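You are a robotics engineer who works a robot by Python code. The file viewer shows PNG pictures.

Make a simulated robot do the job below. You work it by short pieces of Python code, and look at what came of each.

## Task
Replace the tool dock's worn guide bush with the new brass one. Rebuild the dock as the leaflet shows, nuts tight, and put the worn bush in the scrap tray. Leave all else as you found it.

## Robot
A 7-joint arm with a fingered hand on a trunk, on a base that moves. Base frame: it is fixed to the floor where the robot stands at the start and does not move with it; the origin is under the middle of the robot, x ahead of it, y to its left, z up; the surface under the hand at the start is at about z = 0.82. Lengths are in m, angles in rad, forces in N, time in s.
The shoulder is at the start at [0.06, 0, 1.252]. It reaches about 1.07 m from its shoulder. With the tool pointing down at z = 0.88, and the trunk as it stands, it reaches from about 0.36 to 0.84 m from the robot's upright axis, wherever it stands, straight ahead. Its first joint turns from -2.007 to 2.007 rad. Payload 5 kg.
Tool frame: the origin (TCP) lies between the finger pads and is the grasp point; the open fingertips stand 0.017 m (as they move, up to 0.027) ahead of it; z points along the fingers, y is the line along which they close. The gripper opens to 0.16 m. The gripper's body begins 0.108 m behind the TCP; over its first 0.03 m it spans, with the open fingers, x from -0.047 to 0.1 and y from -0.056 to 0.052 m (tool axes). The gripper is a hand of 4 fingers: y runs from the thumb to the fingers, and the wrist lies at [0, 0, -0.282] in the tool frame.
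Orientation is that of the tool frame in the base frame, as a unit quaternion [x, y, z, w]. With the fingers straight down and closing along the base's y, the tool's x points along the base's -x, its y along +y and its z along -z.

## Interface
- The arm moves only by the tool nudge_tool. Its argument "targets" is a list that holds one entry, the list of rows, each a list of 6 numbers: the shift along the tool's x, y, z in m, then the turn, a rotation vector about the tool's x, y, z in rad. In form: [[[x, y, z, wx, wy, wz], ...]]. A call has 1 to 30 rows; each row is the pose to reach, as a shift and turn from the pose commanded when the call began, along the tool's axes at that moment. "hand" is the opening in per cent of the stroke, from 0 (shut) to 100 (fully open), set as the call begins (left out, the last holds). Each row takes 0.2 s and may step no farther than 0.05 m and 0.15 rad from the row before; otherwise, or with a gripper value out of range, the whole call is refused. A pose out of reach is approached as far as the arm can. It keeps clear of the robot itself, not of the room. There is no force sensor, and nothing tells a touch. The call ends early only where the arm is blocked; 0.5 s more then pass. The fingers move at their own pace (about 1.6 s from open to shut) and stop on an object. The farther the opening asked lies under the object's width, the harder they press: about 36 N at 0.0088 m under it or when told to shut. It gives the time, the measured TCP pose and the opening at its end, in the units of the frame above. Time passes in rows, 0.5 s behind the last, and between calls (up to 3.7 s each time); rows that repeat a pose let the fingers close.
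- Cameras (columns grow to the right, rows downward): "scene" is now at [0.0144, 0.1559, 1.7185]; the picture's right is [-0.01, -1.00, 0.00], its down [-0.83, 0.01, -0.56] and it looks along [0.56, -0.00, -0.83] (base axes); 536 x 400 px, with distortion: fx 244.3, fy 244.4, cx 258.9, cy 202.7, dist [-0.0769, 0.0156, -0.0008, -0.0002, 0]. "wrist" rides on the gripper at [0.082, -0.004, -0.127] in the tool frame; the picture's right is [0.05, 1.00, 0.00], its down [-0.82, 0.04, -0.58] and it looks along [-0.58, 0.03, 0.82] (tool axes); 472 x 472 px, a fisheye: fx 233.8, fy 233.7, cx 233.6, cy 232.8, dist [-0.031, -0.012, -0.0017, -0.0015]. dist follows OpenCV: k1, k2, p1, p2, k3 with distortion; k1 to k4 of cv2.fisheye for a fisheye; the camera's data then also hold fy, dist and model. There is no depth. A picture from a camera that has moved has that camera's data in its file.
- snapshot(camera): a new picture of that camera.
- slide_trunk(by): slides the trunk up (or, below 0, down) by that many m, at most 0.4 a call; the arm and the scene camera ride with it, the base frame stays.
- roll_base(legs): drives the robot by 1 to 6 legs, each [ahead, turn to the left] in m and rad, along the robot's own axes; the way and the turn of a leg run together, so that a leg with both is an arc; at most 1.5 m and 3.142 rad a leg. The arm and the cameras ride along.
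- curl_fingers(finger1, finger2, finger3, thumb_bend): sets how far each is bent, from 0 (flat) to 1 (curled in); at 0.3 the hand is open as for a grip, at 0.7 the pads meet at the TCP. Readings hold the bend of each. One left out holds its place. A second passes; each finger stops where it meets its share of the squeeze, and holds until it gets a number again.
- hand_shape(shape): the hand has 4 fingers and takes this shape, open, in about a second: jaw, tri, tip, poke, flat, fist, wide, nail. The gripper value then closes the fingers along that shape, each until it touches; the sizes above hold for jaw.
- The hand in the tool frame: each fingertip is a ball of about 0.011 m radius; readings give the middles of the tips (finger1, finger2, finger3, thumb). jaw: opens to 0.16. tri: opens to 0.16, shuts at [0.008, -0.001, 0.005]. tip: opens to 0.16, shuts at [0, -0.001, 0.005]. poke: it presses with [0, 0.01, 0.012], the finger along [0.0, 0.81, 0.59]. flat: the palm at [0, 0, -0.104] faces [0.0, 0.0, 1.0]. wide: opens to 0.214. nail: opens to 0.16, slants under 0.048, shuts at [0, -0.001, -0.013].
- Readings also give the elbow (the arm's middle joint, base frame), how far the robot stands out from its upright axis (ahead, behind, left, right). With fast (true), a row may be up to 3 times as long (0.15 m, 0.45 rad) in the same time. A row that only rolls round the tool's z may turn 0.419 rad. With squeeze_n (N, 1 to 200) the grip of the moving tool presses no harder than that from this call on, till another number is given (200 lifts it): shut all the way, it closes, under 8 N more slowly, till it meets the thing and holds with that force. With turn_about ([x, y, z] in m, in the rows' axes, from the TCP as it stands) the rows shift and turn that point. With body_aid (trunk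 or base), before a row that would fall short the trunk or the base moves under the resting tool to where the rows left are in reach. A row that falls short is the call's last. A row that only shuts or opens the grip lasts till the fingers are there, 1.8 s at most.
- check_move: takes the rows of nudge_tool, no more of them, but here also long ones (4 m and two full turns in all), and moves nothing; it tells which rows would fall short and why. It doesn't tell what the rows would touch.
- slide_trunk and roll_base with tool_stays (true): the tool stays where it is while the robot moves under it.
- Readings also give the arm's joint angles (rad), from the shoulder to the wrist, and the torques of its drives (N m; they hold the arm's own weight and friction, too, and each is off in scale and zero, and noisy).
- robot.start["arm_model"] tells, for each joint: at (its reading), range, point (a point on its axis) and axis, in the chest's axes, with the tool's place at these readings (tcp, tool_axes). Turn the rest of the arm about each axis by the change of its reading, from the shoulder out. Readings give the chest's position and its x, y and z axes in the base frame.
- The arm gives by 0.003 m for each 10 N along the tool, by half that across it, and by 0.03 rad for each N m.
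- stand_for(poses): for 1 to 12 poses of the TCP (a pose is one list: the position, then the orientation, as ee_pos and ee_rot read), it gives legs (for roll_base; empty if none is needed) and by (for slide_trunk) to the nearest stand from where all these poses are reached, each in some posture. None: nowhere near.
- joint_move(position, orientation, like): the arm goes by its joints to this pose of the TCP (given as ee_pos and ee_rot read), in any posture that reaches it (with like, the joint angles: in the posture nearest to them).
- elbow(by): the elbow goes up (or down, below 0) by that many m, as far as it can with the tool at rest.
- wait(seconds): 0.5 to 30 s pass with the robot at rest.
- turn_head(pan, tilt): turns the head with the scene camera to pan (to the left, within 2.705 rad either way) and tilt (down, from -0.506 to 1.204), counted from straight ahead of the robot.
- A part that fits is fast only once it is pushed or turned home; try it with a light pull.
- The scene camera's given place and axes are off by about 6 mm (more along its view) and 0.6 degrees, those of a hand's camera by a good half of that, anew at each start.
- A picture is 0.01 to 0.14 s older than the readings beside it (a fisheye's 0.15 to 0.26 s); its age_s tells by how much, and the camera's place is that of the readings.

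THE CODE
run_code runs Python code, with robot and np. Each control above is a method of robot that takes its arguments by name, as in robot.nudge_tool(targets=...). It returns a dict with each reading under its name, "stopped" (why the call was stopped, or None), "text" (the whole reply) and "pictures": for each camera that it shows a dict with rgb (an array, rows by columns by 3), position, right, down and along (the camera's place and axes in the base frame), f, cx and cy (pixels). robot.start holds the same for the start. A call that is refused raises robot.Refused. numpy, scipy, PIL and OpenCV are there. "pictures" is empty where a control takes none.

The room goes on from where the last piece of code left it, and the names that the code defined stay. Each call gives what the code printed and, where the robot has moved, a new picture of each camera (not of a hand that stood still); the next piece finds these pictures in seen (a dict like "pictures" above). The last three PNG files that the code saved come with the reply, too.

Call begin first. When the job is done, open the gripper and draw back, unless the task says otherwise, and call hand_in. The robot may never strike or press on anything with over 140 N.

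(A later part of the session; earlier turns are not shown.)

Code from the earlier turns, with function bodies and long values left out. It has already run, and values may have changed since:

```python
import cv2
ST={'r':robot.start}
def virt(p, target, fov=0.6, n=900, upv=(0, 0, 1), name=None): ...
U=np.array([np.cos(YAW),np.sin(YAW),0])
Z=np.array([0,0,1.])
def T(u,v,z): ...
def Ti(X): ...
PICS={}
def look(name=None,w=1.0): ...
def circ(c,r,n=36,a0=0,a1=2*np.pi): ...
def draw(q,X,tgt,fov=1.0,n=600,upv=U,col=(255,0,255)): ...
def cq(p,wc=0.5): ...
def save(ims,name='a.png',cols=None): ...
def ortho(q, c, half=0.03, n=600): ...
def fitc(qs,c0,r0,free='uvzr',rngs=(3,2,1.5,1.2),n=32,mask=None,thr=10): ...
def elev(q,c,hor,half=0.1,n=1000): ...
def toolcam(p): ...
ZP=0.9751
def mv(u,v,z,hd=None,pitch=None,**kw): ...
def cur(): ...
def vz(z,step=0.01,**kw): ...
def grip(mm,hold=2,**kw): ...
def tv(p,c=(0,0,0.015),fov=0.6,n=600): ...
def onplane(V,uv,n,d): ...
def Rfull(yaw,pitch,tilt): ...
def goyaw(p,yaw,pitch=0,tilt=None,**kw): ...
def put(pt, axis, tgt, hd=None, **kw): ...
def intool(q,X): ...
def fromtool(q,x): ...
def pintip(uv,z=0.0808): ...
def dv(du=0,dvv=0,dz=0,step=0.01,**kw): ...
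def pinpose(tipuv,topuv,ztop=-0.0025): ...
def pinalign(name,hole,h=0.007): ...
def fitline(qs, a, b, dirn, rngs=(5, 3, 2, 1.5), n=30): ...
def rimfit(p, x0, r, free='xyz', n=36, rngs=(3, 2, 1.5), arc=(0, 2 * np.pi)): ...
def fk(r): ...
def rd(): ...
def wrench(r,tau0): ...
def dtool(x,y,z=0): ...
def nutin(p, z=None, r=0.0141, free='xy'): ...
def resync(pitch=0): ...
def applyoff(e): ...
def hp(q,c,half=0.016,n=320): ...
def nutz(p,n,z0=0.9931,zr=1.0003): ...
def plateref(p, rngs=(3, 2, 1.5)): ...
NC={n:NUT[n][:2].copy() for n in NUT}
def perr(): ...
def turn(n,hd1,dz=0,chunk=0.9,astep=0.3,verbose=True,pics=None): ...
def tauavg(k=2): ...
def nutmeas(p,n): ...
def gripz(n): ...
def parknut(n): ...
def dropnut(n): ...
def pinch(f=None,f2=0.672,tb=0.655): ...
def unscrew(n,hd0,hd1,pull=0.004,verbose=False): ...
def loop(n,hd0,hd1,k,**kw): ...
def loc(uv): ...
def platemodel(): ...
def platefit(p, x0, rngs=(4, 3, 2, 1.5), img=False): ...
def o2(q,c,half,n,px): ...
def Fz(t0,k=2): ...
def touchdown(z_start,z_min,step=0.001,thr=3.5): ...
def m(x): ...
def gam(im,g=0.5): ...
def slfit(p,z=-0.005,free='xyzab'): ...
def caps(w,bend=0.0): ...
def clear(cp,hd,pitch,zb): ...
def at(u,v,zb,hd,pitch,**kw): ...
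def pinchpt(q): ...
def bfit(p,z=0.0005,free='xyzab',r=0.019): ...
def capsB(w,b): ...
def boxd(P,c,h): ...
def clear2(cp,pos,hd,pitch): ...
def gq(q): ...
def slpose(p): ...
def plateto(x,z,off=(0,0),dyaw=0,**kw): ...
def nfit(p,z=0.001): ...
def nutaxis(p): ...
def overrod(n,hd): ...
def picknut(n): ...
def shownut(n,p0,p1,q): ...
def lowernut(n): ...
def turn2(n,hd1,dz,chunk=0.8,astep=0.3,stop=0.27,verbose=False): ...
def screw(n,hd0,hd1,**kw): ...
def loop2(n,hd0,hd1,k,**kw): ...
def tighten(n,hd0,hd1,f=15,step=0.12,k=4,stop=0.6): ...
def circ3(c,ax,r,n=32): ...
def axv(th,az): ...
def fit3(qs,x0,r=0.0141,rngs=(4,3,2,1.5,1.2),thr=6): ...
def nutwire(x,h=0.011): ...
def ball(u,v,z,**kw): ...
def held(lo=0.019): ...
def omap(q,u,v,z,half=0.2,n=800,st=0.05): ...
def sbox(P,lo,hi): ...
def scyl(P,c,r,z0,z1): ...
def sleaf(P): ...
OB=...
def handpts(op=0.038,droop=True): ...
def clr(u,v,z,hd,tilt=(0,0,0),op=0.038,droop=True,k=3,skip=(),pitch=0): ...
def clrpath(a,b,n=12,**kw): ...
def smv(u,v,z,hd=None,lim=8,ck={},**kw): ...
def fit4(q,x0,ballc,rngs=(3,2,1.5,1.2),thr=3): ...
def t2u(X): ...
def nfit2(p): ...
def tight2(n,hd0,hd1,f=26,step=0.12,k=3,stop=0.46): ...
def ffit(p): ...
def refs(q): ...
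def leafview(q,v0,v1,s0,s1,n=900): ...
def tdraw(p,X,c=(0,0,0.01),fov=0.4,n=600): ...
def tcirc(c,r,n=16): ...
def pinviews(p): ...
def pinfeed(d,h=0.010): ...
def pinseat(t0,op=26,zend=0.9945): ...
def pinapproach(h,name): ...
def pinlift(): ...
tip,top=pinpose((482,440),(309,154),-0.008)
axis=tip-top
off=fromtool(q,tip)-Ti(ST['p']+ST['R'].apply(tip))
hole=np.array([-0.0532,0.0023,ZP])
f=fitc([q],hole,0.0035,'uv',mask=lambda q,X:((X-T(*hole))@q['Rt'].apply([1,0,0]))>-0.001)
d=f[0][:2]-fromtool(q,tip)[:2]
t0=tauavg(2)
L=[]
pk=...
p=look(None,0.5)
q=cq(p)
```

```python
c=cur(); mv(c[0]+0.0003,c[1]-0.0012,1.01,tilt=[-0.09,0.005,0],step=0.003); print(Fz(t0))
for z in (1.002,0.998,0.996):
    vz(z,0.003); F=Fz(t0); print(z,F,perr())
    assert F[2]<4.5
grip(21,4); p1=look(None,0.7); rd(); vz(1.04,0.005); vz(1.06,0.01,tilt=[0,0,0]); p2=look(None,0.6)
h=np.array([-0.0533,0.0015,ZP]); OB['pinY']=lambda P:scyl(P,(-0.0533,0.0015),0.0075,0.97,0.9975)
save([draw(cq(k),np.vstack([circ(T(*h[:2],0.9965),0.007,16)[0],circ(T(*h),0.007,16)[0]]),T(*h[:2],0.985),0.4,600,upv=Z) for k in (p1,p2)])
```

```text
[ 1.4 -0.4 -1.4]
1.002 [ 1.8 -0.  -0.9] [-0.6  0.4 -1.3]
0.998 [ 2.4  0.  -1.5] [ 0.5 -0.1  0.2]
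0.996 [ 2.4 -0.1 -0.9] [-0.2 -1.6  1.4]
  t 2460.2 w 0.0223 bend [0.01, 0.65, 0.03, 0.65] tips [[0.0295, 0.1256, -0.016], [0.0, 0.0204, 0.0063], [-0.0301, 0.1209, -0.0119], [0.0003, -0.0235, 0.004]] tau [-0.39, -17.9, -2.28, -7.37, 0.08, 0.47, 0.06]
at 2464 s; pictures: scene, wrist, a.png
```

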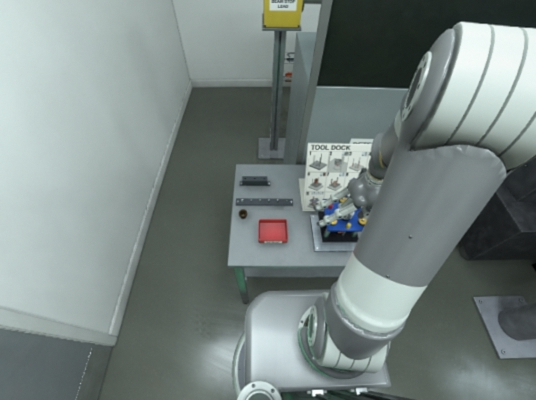

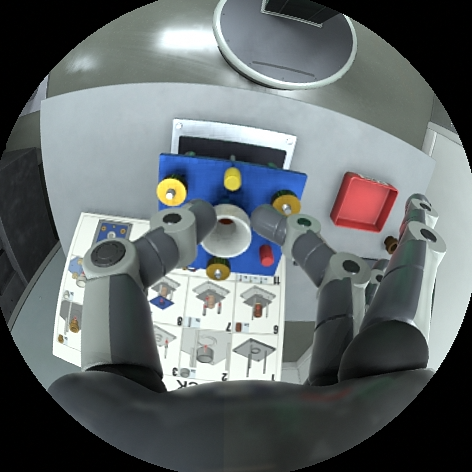

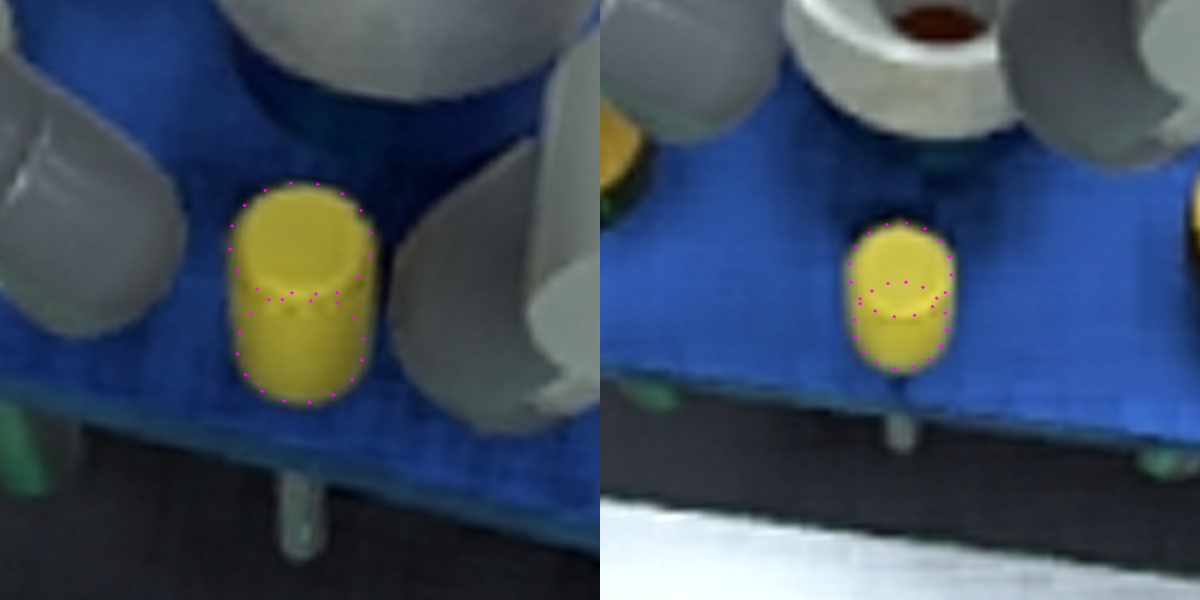

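```python
vz(1.09,0.015); grip(50,3); ck=dict(op=0.05)
smv(0.0,0.25,1.09,-0.05,ck=ck); smv(0.01,0.26,0.97,ck=ck); pT=look('tray1',0.7); qT=cq(pT)
smv(0.095,0.3853,0.95,ck=ck); smv(0.095,0.3853,0.885,ck=ck,step=0.02); p=look('worn0',0.8); q=cq(p)
f=fitc([q],(0.095,0.3853,0.851),0.019,'uv',thr=6); print(f,fit3([q],np.r_[f[0][:3],0.02,0],r=0.019,rngs=(2,1.5)))
print(clr(*f[0][:2],0.8515,-0.05,op=0.05,skip=('worn',),k=4),clr(0.009,0.26,0.854,-0.05,op=0.048,skip=('worn',),k=4))
save([draw(q,circ(T(*f[0][:3]),0.019,24)[0],T(*f[0][:3]),0.7,600,upv=Z),omap(qT,0.01,0.26,0.85,0.1,600,0.025)])
```

```text
clear [(65.2, 'funnel', 'th', 0.17), (72.7, 'nutFL', 'f2', 0.08), (76.6, 'nutFR', 'th', 0.0)]
  clear [(104.6, 'tray', 'f2', 1.0), (106.5, 'dock', 'th', 1.0), (110.2, 'worn', 'f3', 1.0)]
  clear [(82.9, 'worn', 'f2', 1.0), (90.2, 'tray', 'th', 0.79), (106.5, 'dock', 'th', 0.0)]
  clear [(20.8, 'worn', 'f2', 1.0), (41.4, 'tray', 'th', 1.0), (47.0, 'table', 'f2', 1.0)]
(array([0.0941, 0.386 , 0.851 , 0.019 ]), 0.11, 26) (array([ 0.0945,  0.386 ,  0.8504,  0.0062, -2.4246]), 0.11, 27)
[(13.5, 'table', 'f2'), (23.9, 'tray', 'th'), (41.9, 'rail', 'f2'), (58.9, 'pegs', 'th')] [(1.5, 'tray', 'f2'), (16.0, 'table', 'f2'), (93.5, 'rail', 'f3'), (98.1, 'dock', 'th')]
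at 2475 s; pictures: scene, wrist, a.png
```

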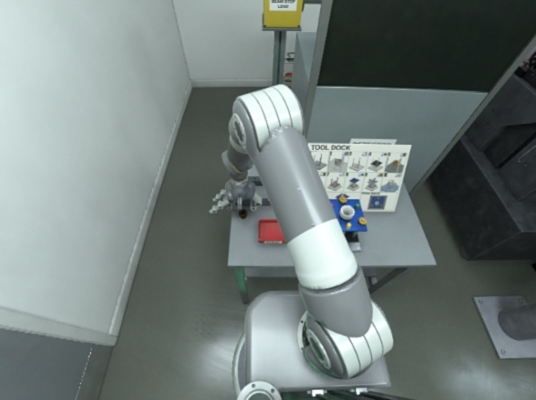

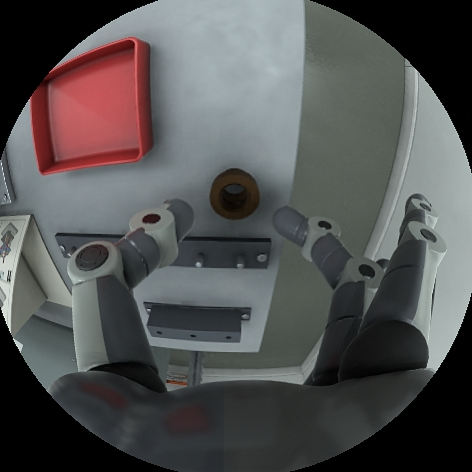

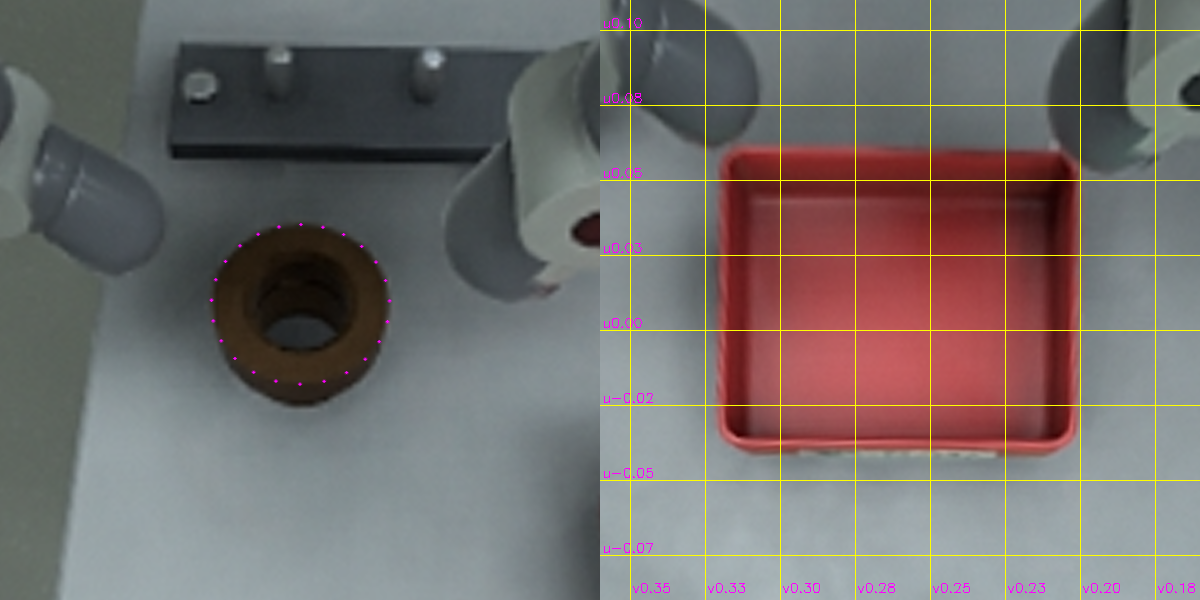

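```python
del OB['worn']
for hd in (-0.05,-0.3,-0.5,-0.7): print(hd,clr(*f[0][:2],0.8512,hd,op=0.05,k=2),clr(0.010,0.259,0.8535,hd,op=0.046,k=2))
HD=-0.6; smv(*f[0][:2],0.885,HD,ck=ck); p=look(None,0.7); q=cq(p); f=fitc([q],f[0][:3],0.019,'uv',thr=6); d=f[0][:2]-fromtool(q,(0,-0.001,0.034))[:2]; print(f,d); assert np.abs(d).max()<0.004
dv(*d); vz(0.8508,0.006); p0=look(None,0.6)
def bfit(p): return rimfit(p,(0,-0.001,0.0),0.019,'xyzab')
q0=cq(p0); f=fitc([q0],f[0][:3],0.019,'uv',thr=6); d=f[0][:2]-fromtool(q0,(0,-0.001,0.005))[:2]; print(f,d,bfit(p0)); assert np.abs(d).max()<0.002; dv(*d)
grip(0,2,squeeze_n=9); rd(); p1=look(None,1.0); print(bfit(p1)); dv(dz=0.004,step=0.003); c=cur()
for k in range(2):
    mv(*(c+[-0.004,-0.004,0.008]),step=0.02); mv(*c,step=0.02)
pk=look(None,2.0); print(bfit(pk)); rd()
save([gam(tv(k,(0,0,0.005),0.6,500)['rgb']) for k in (p0,p1,pk)])
```

```text
-0.05 [(13.2, 'table', 'f2'), (23.8, 'tray', 'th')] [(2.1, 'tray', 'f2'), (15.5, 'table', 'f2')]
-0.3 [(13.2, 'table', 'f2'), (16.3, 'tray', 'th')] [(3.5, 'tray', 'f2'), (15.5, 'table', 'f2')]
-0.5 [(13.2, 'table', 'f2'), (14.6, 'tray', 'th')] [(6.0, 'tray', 'f2'), (15.5, 'table', 'f2')]
-0.7 [(9.1, 'rail', 'f3'), (13.2, 'table', 'f2')] [(6.4, 'tray', 'f2'), (15.5, 'table', 'f2')]
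  clear [(36.4, 'tray', 'th', 0.75), (43.6, 'rail', 'f3', 1.0), (47.0, 'table', 'f2', 0.0)]
(array([0.0939, 0.3856, 0.851 , 0.019 ]), 0.09, 27) [0.001  0.0008]
(array([0.0936, 0.3857, 0.851 , 0.019 ]), 0.19, 27) [-0.0005  0.    ] (array([ 0.    , -0.0012, -0.0001, -0.0012, -0.0006,  0.019 ]), 0.12, 26)
  t 2482.9 w 0.0331 bend [0.21, 0.62, 0.18, 0.62] tips [[0.0298, 0.1016, 0.0007], [0.0004, 0.0273, 0.0062], [-0.0308, 0.1051, -0.0002], [-0.0006, -0.0275, 0.004]] tau [-0.58, -27.61, -2.8, -7.54, -0.01, 0.23, 0.11]
(array([ 0.001 ,  0.0009, -0.0011, -0.0097, -0.0709,  0.019 ]), 0.1, 23)
(array([-0.0007,  0.0012,  0.0003,  0.0173, -0.0202,  0.019 ]), 0.13, 26)
  t 2489.1 w 0.033 bend [0.26, 0.62, 0.22, 0.62] tips [[0.0298, 0.0946, 0.0048], [0.0004, 0.0273, 0.0062], [-0.0306, 0.1012, 0.0019], [-0.0006, -0.0275, 0.004]] tau [-0.01, -26.92, -3.03, -7.41, -0.06, 0.16, 0.03]
at 2489 s; pictures: scene, wrist, a.png
```

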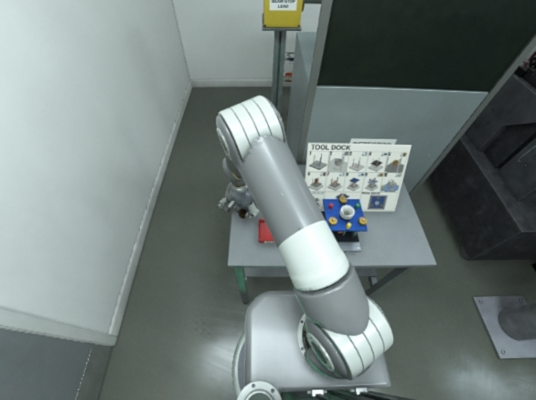

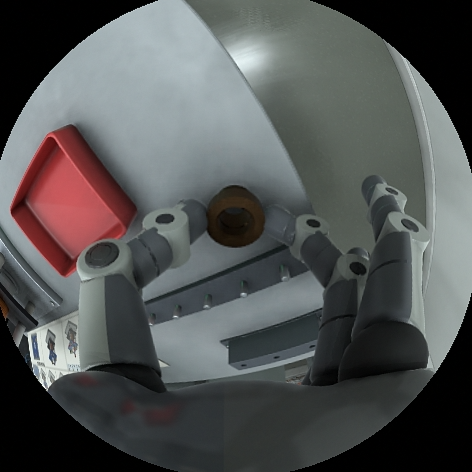

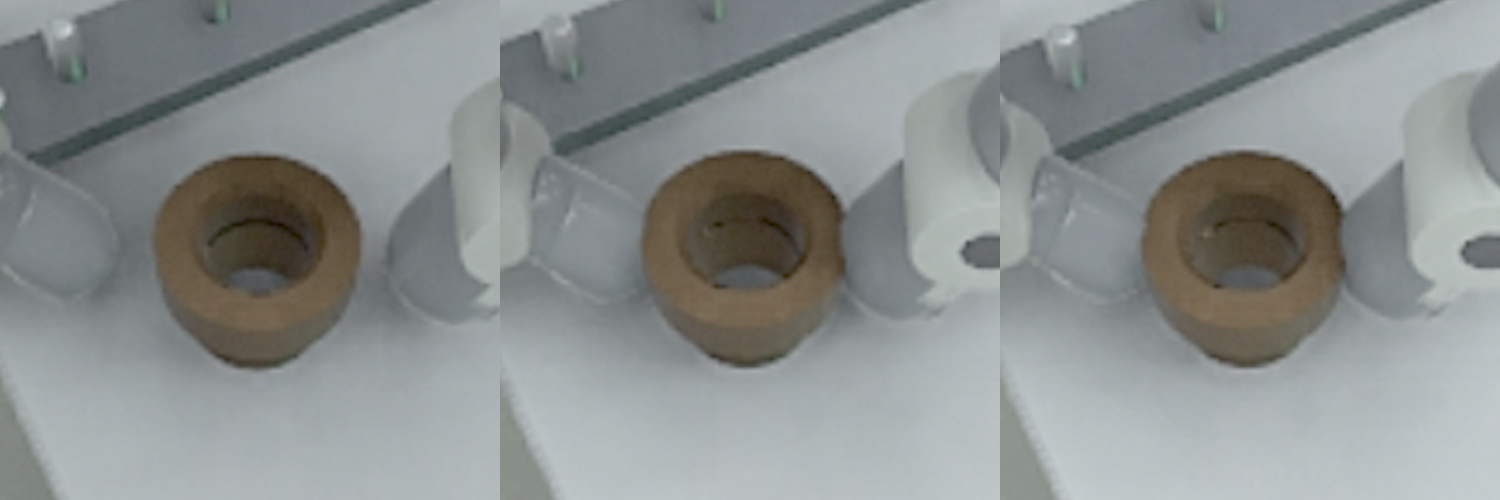

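```python
ck=dict(op=0.034)
smv(*cur()[:2],0.90,ck=ck,step=0.007); held(0.028); smv(0.009,0.258,0.90,ck=ck,step=0.01); held(0.028); smv(0.009,0.258,0.862,ck=ck,step=0.005); t0=tauavg(2)
for z in (0.858,0.856,0.8545,0.853,0.852,0.851):
    vz(z,0.002); F=Fz(t0); print(z,F,perr())
    if F[2]>3: break
p=look(None,0); print(bfit(p)); save([gam(tv(p,(0,0,0.005),1.0,600)['rgb'])])
```

```text
clear [(16.8, 'table', 'f2', 0.0), (16.9, 'rail', 'f3', 0.0), (23.4, 'tray', 'th', 0.0)]
gap 0.0324
  clear [(32.5, 'tray', 'f2', 0.71), (43.8, 'pegs', 'f3', 0.29), (56.0, 'rail', 'f3', 0.12)]
gap 0.0324
  clear [(15.8, 'tray', 'f3', 1.0), (24.0, 'table', 'f2', 1.0), (53.7, 'rail', 'f3', 1.0)]
0.858 [ 0.9 -0.2  0.2] [-0.9 -0.1 -0.2]
0.856 [ 0.3 -0.7 -0.2] [ 0.2  0.1 -0.3]
0.8545 [ 1.1 -0.7 -0.2] [ 0.2 -0.9  1.1]
0.853 [ 1.  -0.5  2.3] [ 0.2 -0.8  0. ]
0.852 [ 1.  -0.6  2.9] [ 0.2 -0.8 -0.8]
0.851 [ 2.9 -1.5  4.5] [ 0.4 -0.5 -2.1]
(array([-0.0017,  0.0012,  0.0002,  0.0338, -0.0258,  0.019 ]), 0.12, 28)
at 2507 s; pictures: scene, wrist, a.png
```

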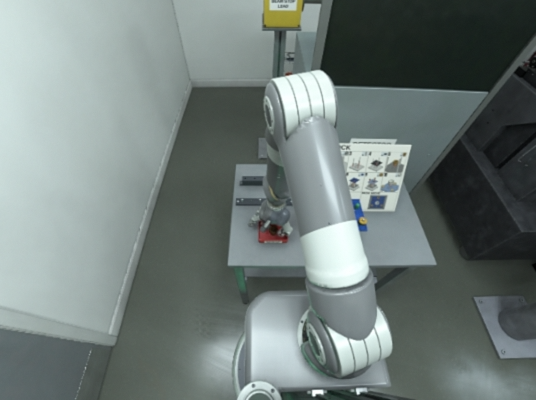

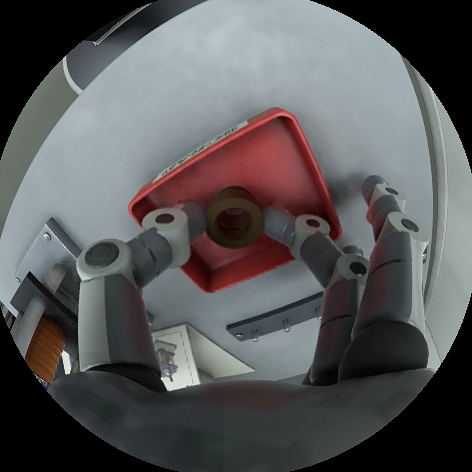

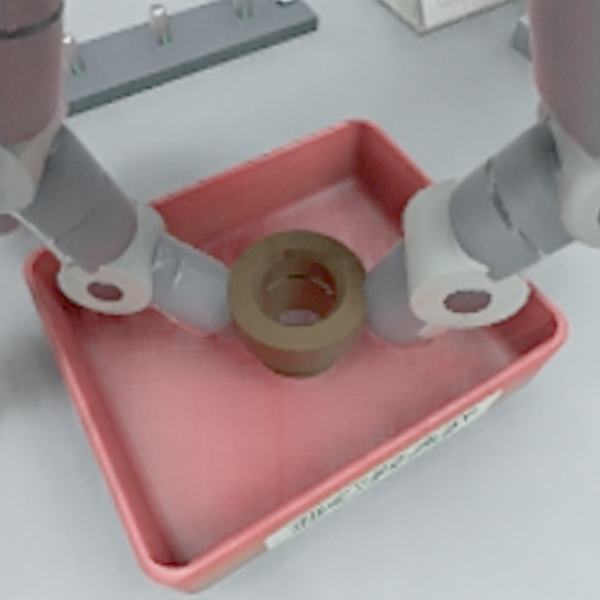

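```python
dv(dz=0.0025,step=0.0025); grip(46,4); vz(0.89,0.005); pS=look('scrap',0.6); vz(1.08,0.02); grip(90,4); ck=dict(op=0.09,droop=False)
smv(0.075,0.0,1.08,0.0,ck=ck,astep=0.14); pF=look('final_top',0.8); qF=cq(pF)
print('funnel',fit3([qF],(-0.005,0.0007,1.0105,0.02,0),r=0.0242,rngs=(3,2,1.5)))
for n in NC: print(n,fitc([qF],np.r_[NC[n],0.9931],0.0141,'uv'))
save([ortho(qF,T(0.0,0,0.99),0.1,600),virt(qF,T(-0.005,0,0.9),0.25,600,upv=U)['rgb'],gam(virt(cq(pS),T(0.01,0.26,0.84),0.9,600,upv=Z)['rgb'])])
print(list(PICS))
```

```text
clear [(60.4, 'funnel', 'th', 0.71), (64.0, 'rodB', 'th', 0.79), (67.5, 'pinR', 'th', 0.58)]
funnel (array([-0.0052,  0.0012,  1.011 ,  0.0878,  1.1579]), 0.07, 32)
B (array([ 0.0579, -0.0007,  0.9931,  0.0141]), 0.1, 32)
FL (array([-0.0341,  0.0551,  0.9931,  0.0141]), 0.19, 32)
FR (array([-0.036 , -0.0529,  0.9931,  0.0141]), 0.07, 32)
['C0', 'C1', 'C2', 'C3', 'C4', 'C5', 'C6', 'C7', 'C8', 'C9', 'C10', 'D0', 'D1', 'D2', 'D3', 'D4', 'D5', 'D6', 'D7', 'D8', 'D9', 'D10', 'D11', 'B0', 'B1', 'B2', 'S1', 'F', 'y0', 'y1', 'y2', 'y3', 'y4', 'y5', 'y6', 'y7', 'y8', 'y9', 'y10', 'y11', 'r0', 'r1', 'r3', 'r4', 'r5', 'r6', 'r7', 'r10', 'r11', 'g0', 'g1', 'g3', 'g4', 'g5', 'g6', 'g7', 'g10', 'g11', 'f0', 'f1', 'f2', 'f3', 'f4', 'f5', 'f6', 'f7', 'f8', 'f9', 'n0', 'n1', 'n2', 'n3', 'n4', 'n5', 'n6', 'n7', 'n8', 'n9', 'm0', 'm1', 'm2', 'm3', 'm4', 's0', 's1', 't0', 'Q0', 'Q1', 'Q2', 'Q3', 'Q4', 'P0', 'P1', 'P2', 'P3', 'P4', 'P5', 'P6', 'P7', 'P8', 'R0', 'R1', 'R2', 'R3', 'sl0', 'sl1', 'sl2', 'sl3', 'sl4', 'sl5', 'sl6', 'sl7', 'sl8', 'W0', 'W1', 'W2', 'W3', 'W4', 'w0', 'w1', 'w2', 'w3', 'w4', 'w5', 'w6', 'w7', 'w8', 'w9', 'w10', 'X0', 'X1', 'X2', 'nb0', 'nb1', 'nb2', 'nb3', 'nb4', 'nb5', 'nb6', 'Y0', 'Y1', 'sm0', 'sm1', 'sm2', 'sm3', 'sm4', 'sm5', 'sm6',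 'Z0', 'Z1', 'P9', 'P10', 'P11', 'P12', 'P13', 'P14', 'P15', 'nutB2', 'rec0', 'nA', 'nB', 'dock_nuts', 'fun0', 'dock_fun', 'leaf_top', 'pinG0', 'pinG1', 'pinG2', 'pinR0', 'pinR1', 'pinR2', 'pinY0', 'pinY1', 'pinY2', 'pinY3', 'pinY4', 'tray1', 'worn0', 'scrap', 'final_top']
at 2519 s; pictures: scene, wrist, a.png
```

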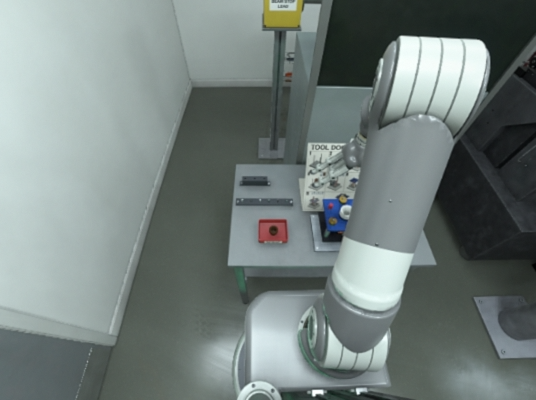

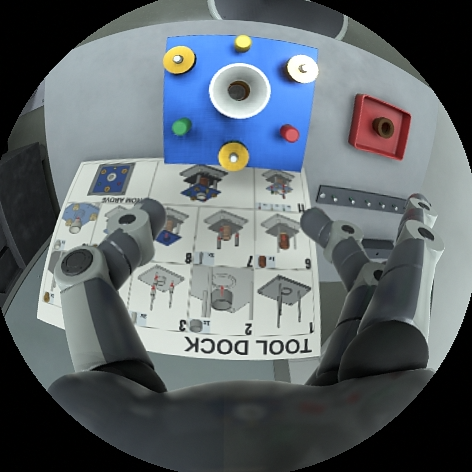

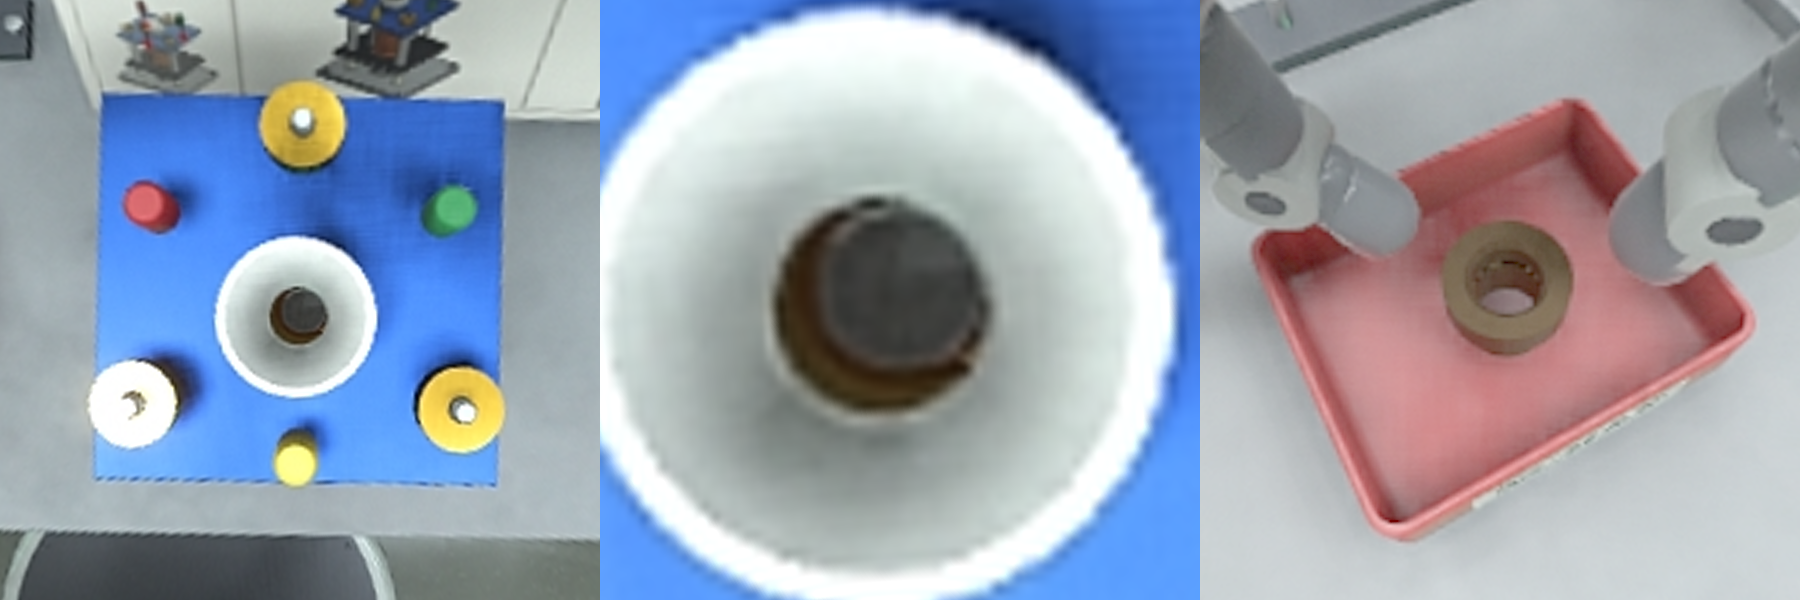

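```python
grip(130,3); ck=dict(op=0.13,droop=False)
smv(-0.13,0.0,1.09,0.0,ck=ck); smv(-0.14,0.0,0.99,0.0,ck=ck,step=0.02); pF2=look('final_front',0.8); qF2=cq(pF2)
smv(-0.14,0.0,1.09,0.0,ck=ck,step=0.02); smv(-0.01,0.2,1.09,-1.57,ck=ck,astep=0.14); smv(-0.01,0.17,0.96,-1.57,ck=ck,step=0.02); pF3=look('final_left',0.8); qF3=cq(pF3)
smv(-0.01,0.2,1.10,-1.57,ck=ck,step=0.02)
print('funnel',fit3([qF,qF2,qF3],(-0.005,0.0007,1.0105,0.02,0),r=0.0242,rngs=(3,2,1.5)))
for n in NC: print(n,fitc([qF,qF2,qF3],np.r_[NC[n],0.9931],0.0141,'uvz',rngs=(1.5,1.2)))
save([gam(virt(k,T(0,0,0.95),0.9,800,upv=Z)['rgb']) for k in (qF2,qF3)])
```

```text
clear [(68.5, 'nutFL', 'f2', 0.5), (69.1, 'pinR', 'f2', 0.17), (71.6, 'nutFR', 'th', 0.5)]
  clear [(53.1, 'dock', 'f3', 1.0), (69.0, 'nutFL', 'f3', 1.0), (79.6, 'nutFR', 'th', 1.0)]
  clear [(53.1, 'dock', 'f3', 0.0), (69.0, 'nutFL', 'f3', 0.0), (79.6, 'nutFR', 'th', 0.0)]
  clear [(100.3, 'nutFL', 'f2', 0.25), (103.6, 'dock', 'f2', 0.21), (104.2, 'pinY', 'th', 0.38)]
  clear [(49.2, 'dock', 'f3', 1.0), (63.2, 'leaflet', 'f3', 1.0), (78.8, 'pinR', 'f3', 1.0)]
  clear [(49.2, 'dock', 'f3', 0.0), (63.2, 'leaflet', 'f3', 0.0), (78.8, 'pinR', 'f3', 0.0)]
funnel (array([-0.0053,  0.0011,  1.0111, -0.0105, -0.7167]), 0.15, 70)
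B (array([ 0.0579, -0.0007,  0.9934,  0.0141]), 0.18, 84)
FL (array([-0.034 ,  0.0552,  0.9932,  0.0141]), 0.21, 95)
FR (array([-0.036 , -0.0529,  0.9929,  0.0141]), 0.14, 77)
at 2534 s; pictures: scene, wrist, a.png
```

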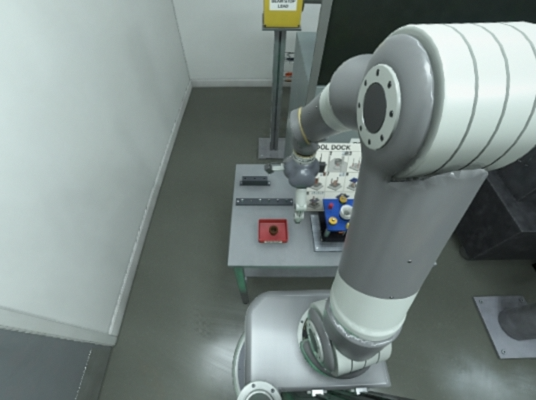

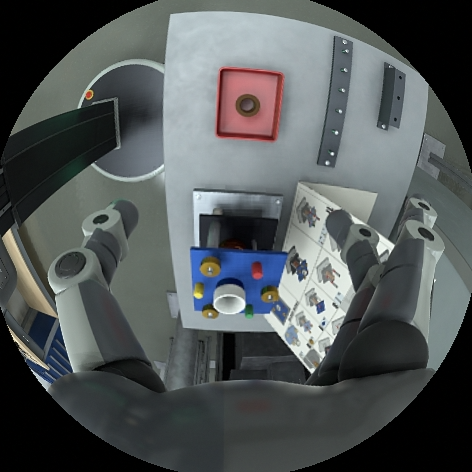

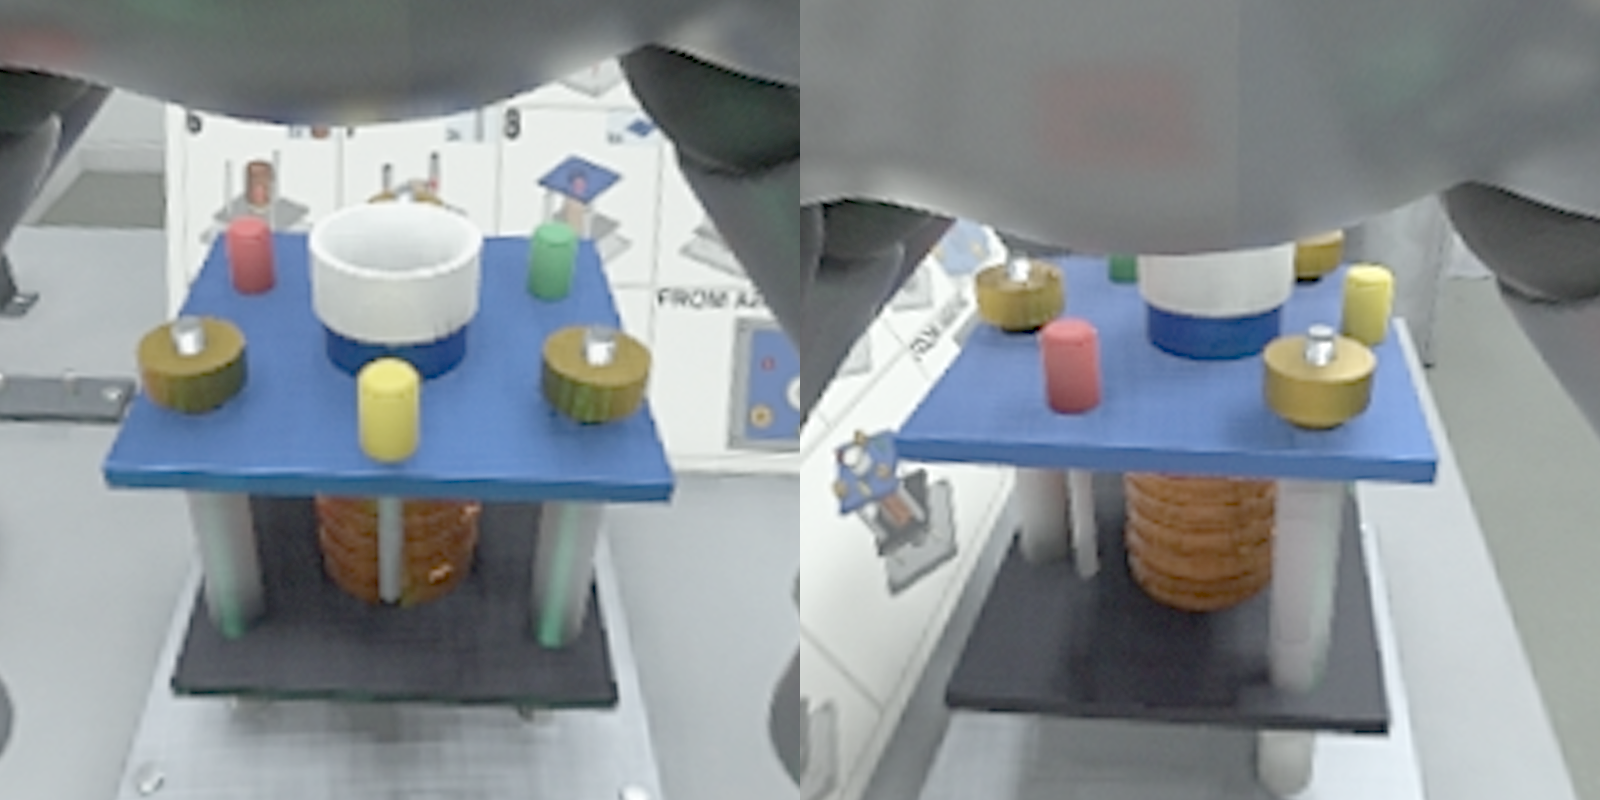

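```python
ck=dict(op=0.16,droop=False); grip(160,3,squeeze_n=200)
smv(-0.03,0.22,1.16,0.0,ck=ck,astep=0.14); pE=look('final_table',0.8); qE=cq(pE)
smv(-0.08,0.36,1.20,0.0,ck=ck); look(None,1.0); rd()
ims=[omap(qE,0.1,0.15,0.83,0.3,640,0.1)]
def score(k):
    p_=PICS[k]; c=Ti(np.array(p_['position'])); return c
for k in ('D0','D1','D2','D3','B0','B1','B2','S1','F','y0'):
    try: print(k,np.round(score(k),3))
    except Exception as e: print(k,e)
k=min(('D0','D1','D2','D3','D4','D5','D6','D7','D8','D9','D10','D11','B0','B1','B2','S1','F'),key=lambda k:np.linalg.norm(score(k)-[0.0,0.25,1.2])); print(k)
try: qo=cq(PICS[k])
except Exception as e: qo=PICS[k]
ims.append(omap(qo,0.1,0.15,0.83,0.3,640,0.1)); save(ims)
```

```text
clear [(134.9, 'leaflet', 'f3', 0.0), (147.5, 'nutFL', 'th', 0.62), (153.0, 'dock', 'th', 0.38)]
  clear [(159.1, 'nutFL', 'th', 0.0), (168.2, 'funnel', 'th', 0.0), (172.5, 'pinR', 'th', 0.0)]
  t 2541.4 w 0.1599 bend [0.01, 0.3, 0.01, 0.3] tips [[0.0293, 0.1238, -0.0146], [-0.0005, 0.0906, 0.0062], [-0.0306, 0.1254, -0.0154], [-0.0007, -0.0925, 0.0041]] tau [-0.96, -11.42, -0.76, -11.21, 0.13, 0.17, 0.01]
D0 [ 0.006 -0.108  1.179]
D1 [ 0.006 -0.2    1.131]
D2 [ 0.039 -0.034  1.198]
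D3 [0.081 0.003 1.178]
B0 [0.271 0.413 1.057]
B1 [0.171 0.36  1.057]
B2 [0.309 0.357 1.057]
S1 [-0.004  0.289  1.045]
F [-0.023  0.322  1.148]
y0 [-0.135 -0.005  1.152]
D6
at 2541 s; pictures: scene, wrist, a.png
```

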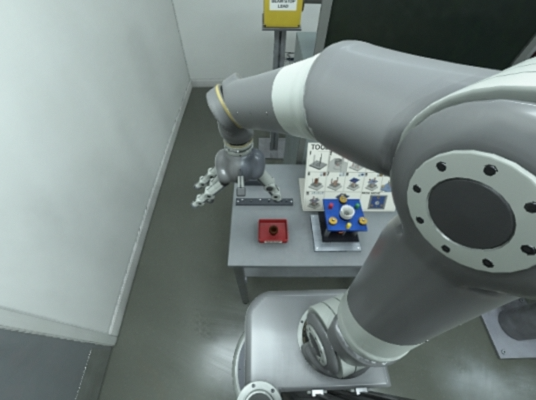

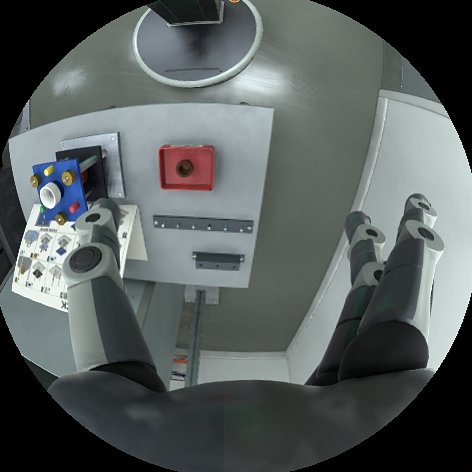

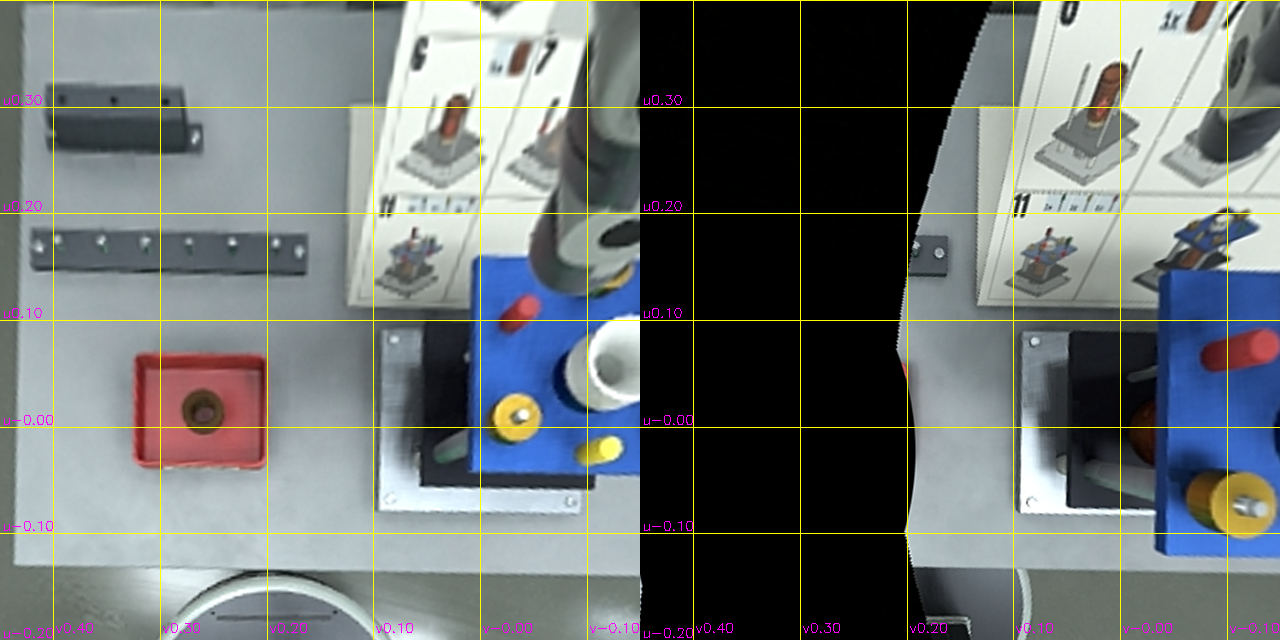

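```python
ks=['D5','D6','D7','D8','D9','S1','F','y0','f0','n0','Q0','P0','R0','W0','X0','Z0','P15','rec0','dock_fun','final_table']
L=[]
for k in ks:
    try:
        qq=cq(PICS[k]); im=ortho(qq,T(0.115,0.14,0.823),0.05,300).copy()
        cv2.line(im,(180,0),(180,300),(255,255,0),1); cv2.line(im,(0,150),(300,150),(255,255,0),1); cv2.putText(im,k,(5,20),0,0.7,(255,0,255),2); L.append(im)
    except Exception as e: print(k,e)
save(L,'a.png',cols=5)
save([omap(cq(PICS['F']),0.01,0.26,0.85,0.1,500,0.025),omap(qE,0.01,0.26,0.85,0.1,500,0.025)],'b.png')
```

```text
at 2541 s; pictures: a.png, b.png
```

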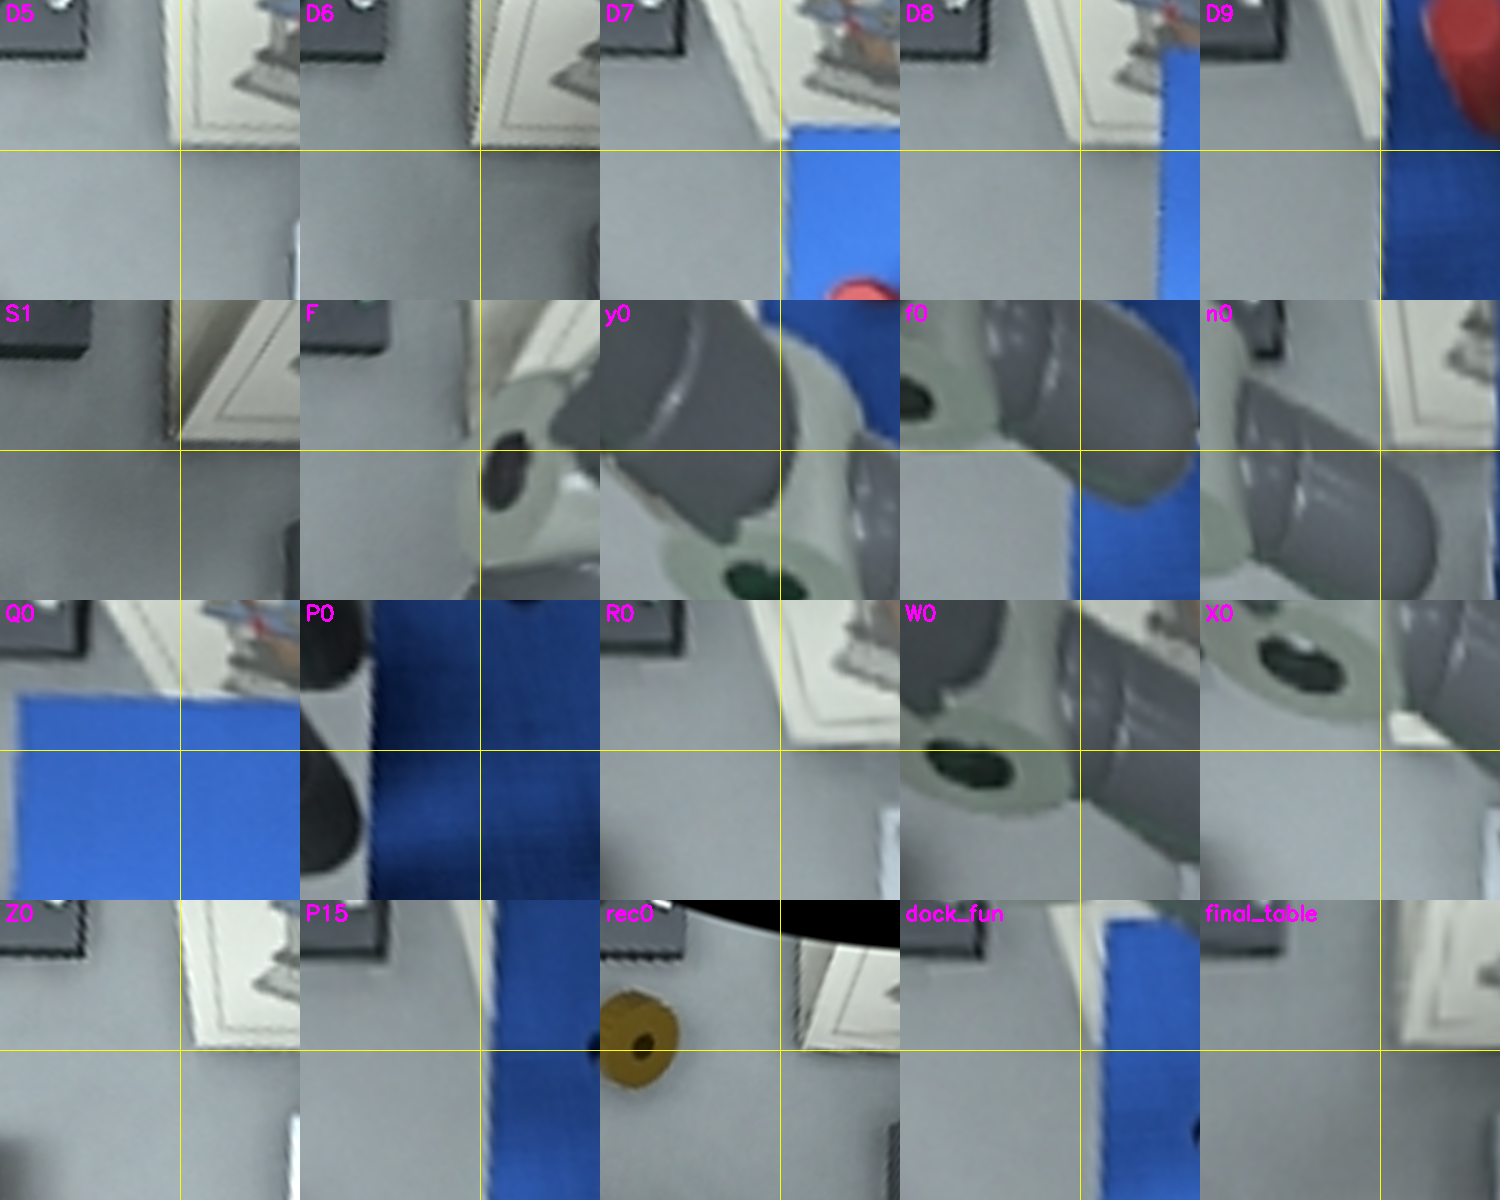

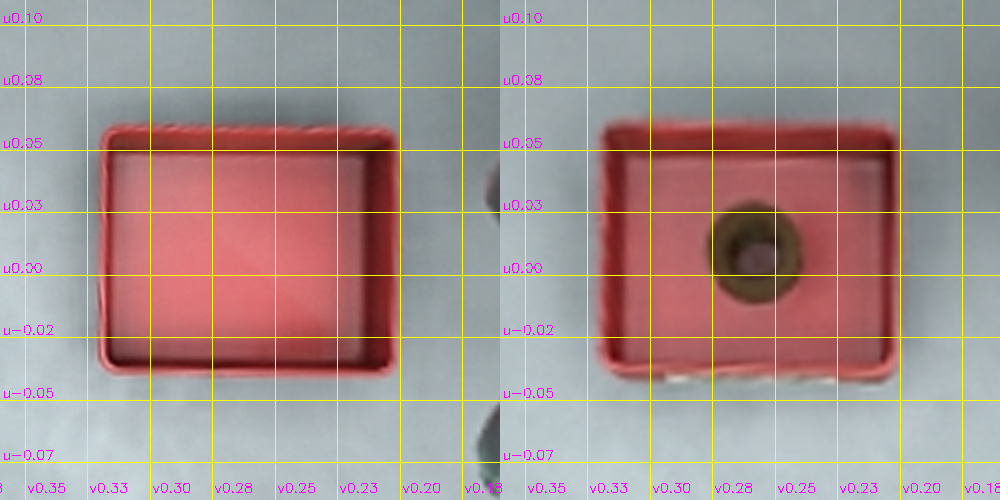

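Request:
hand_in()

```text
Handed in.
```

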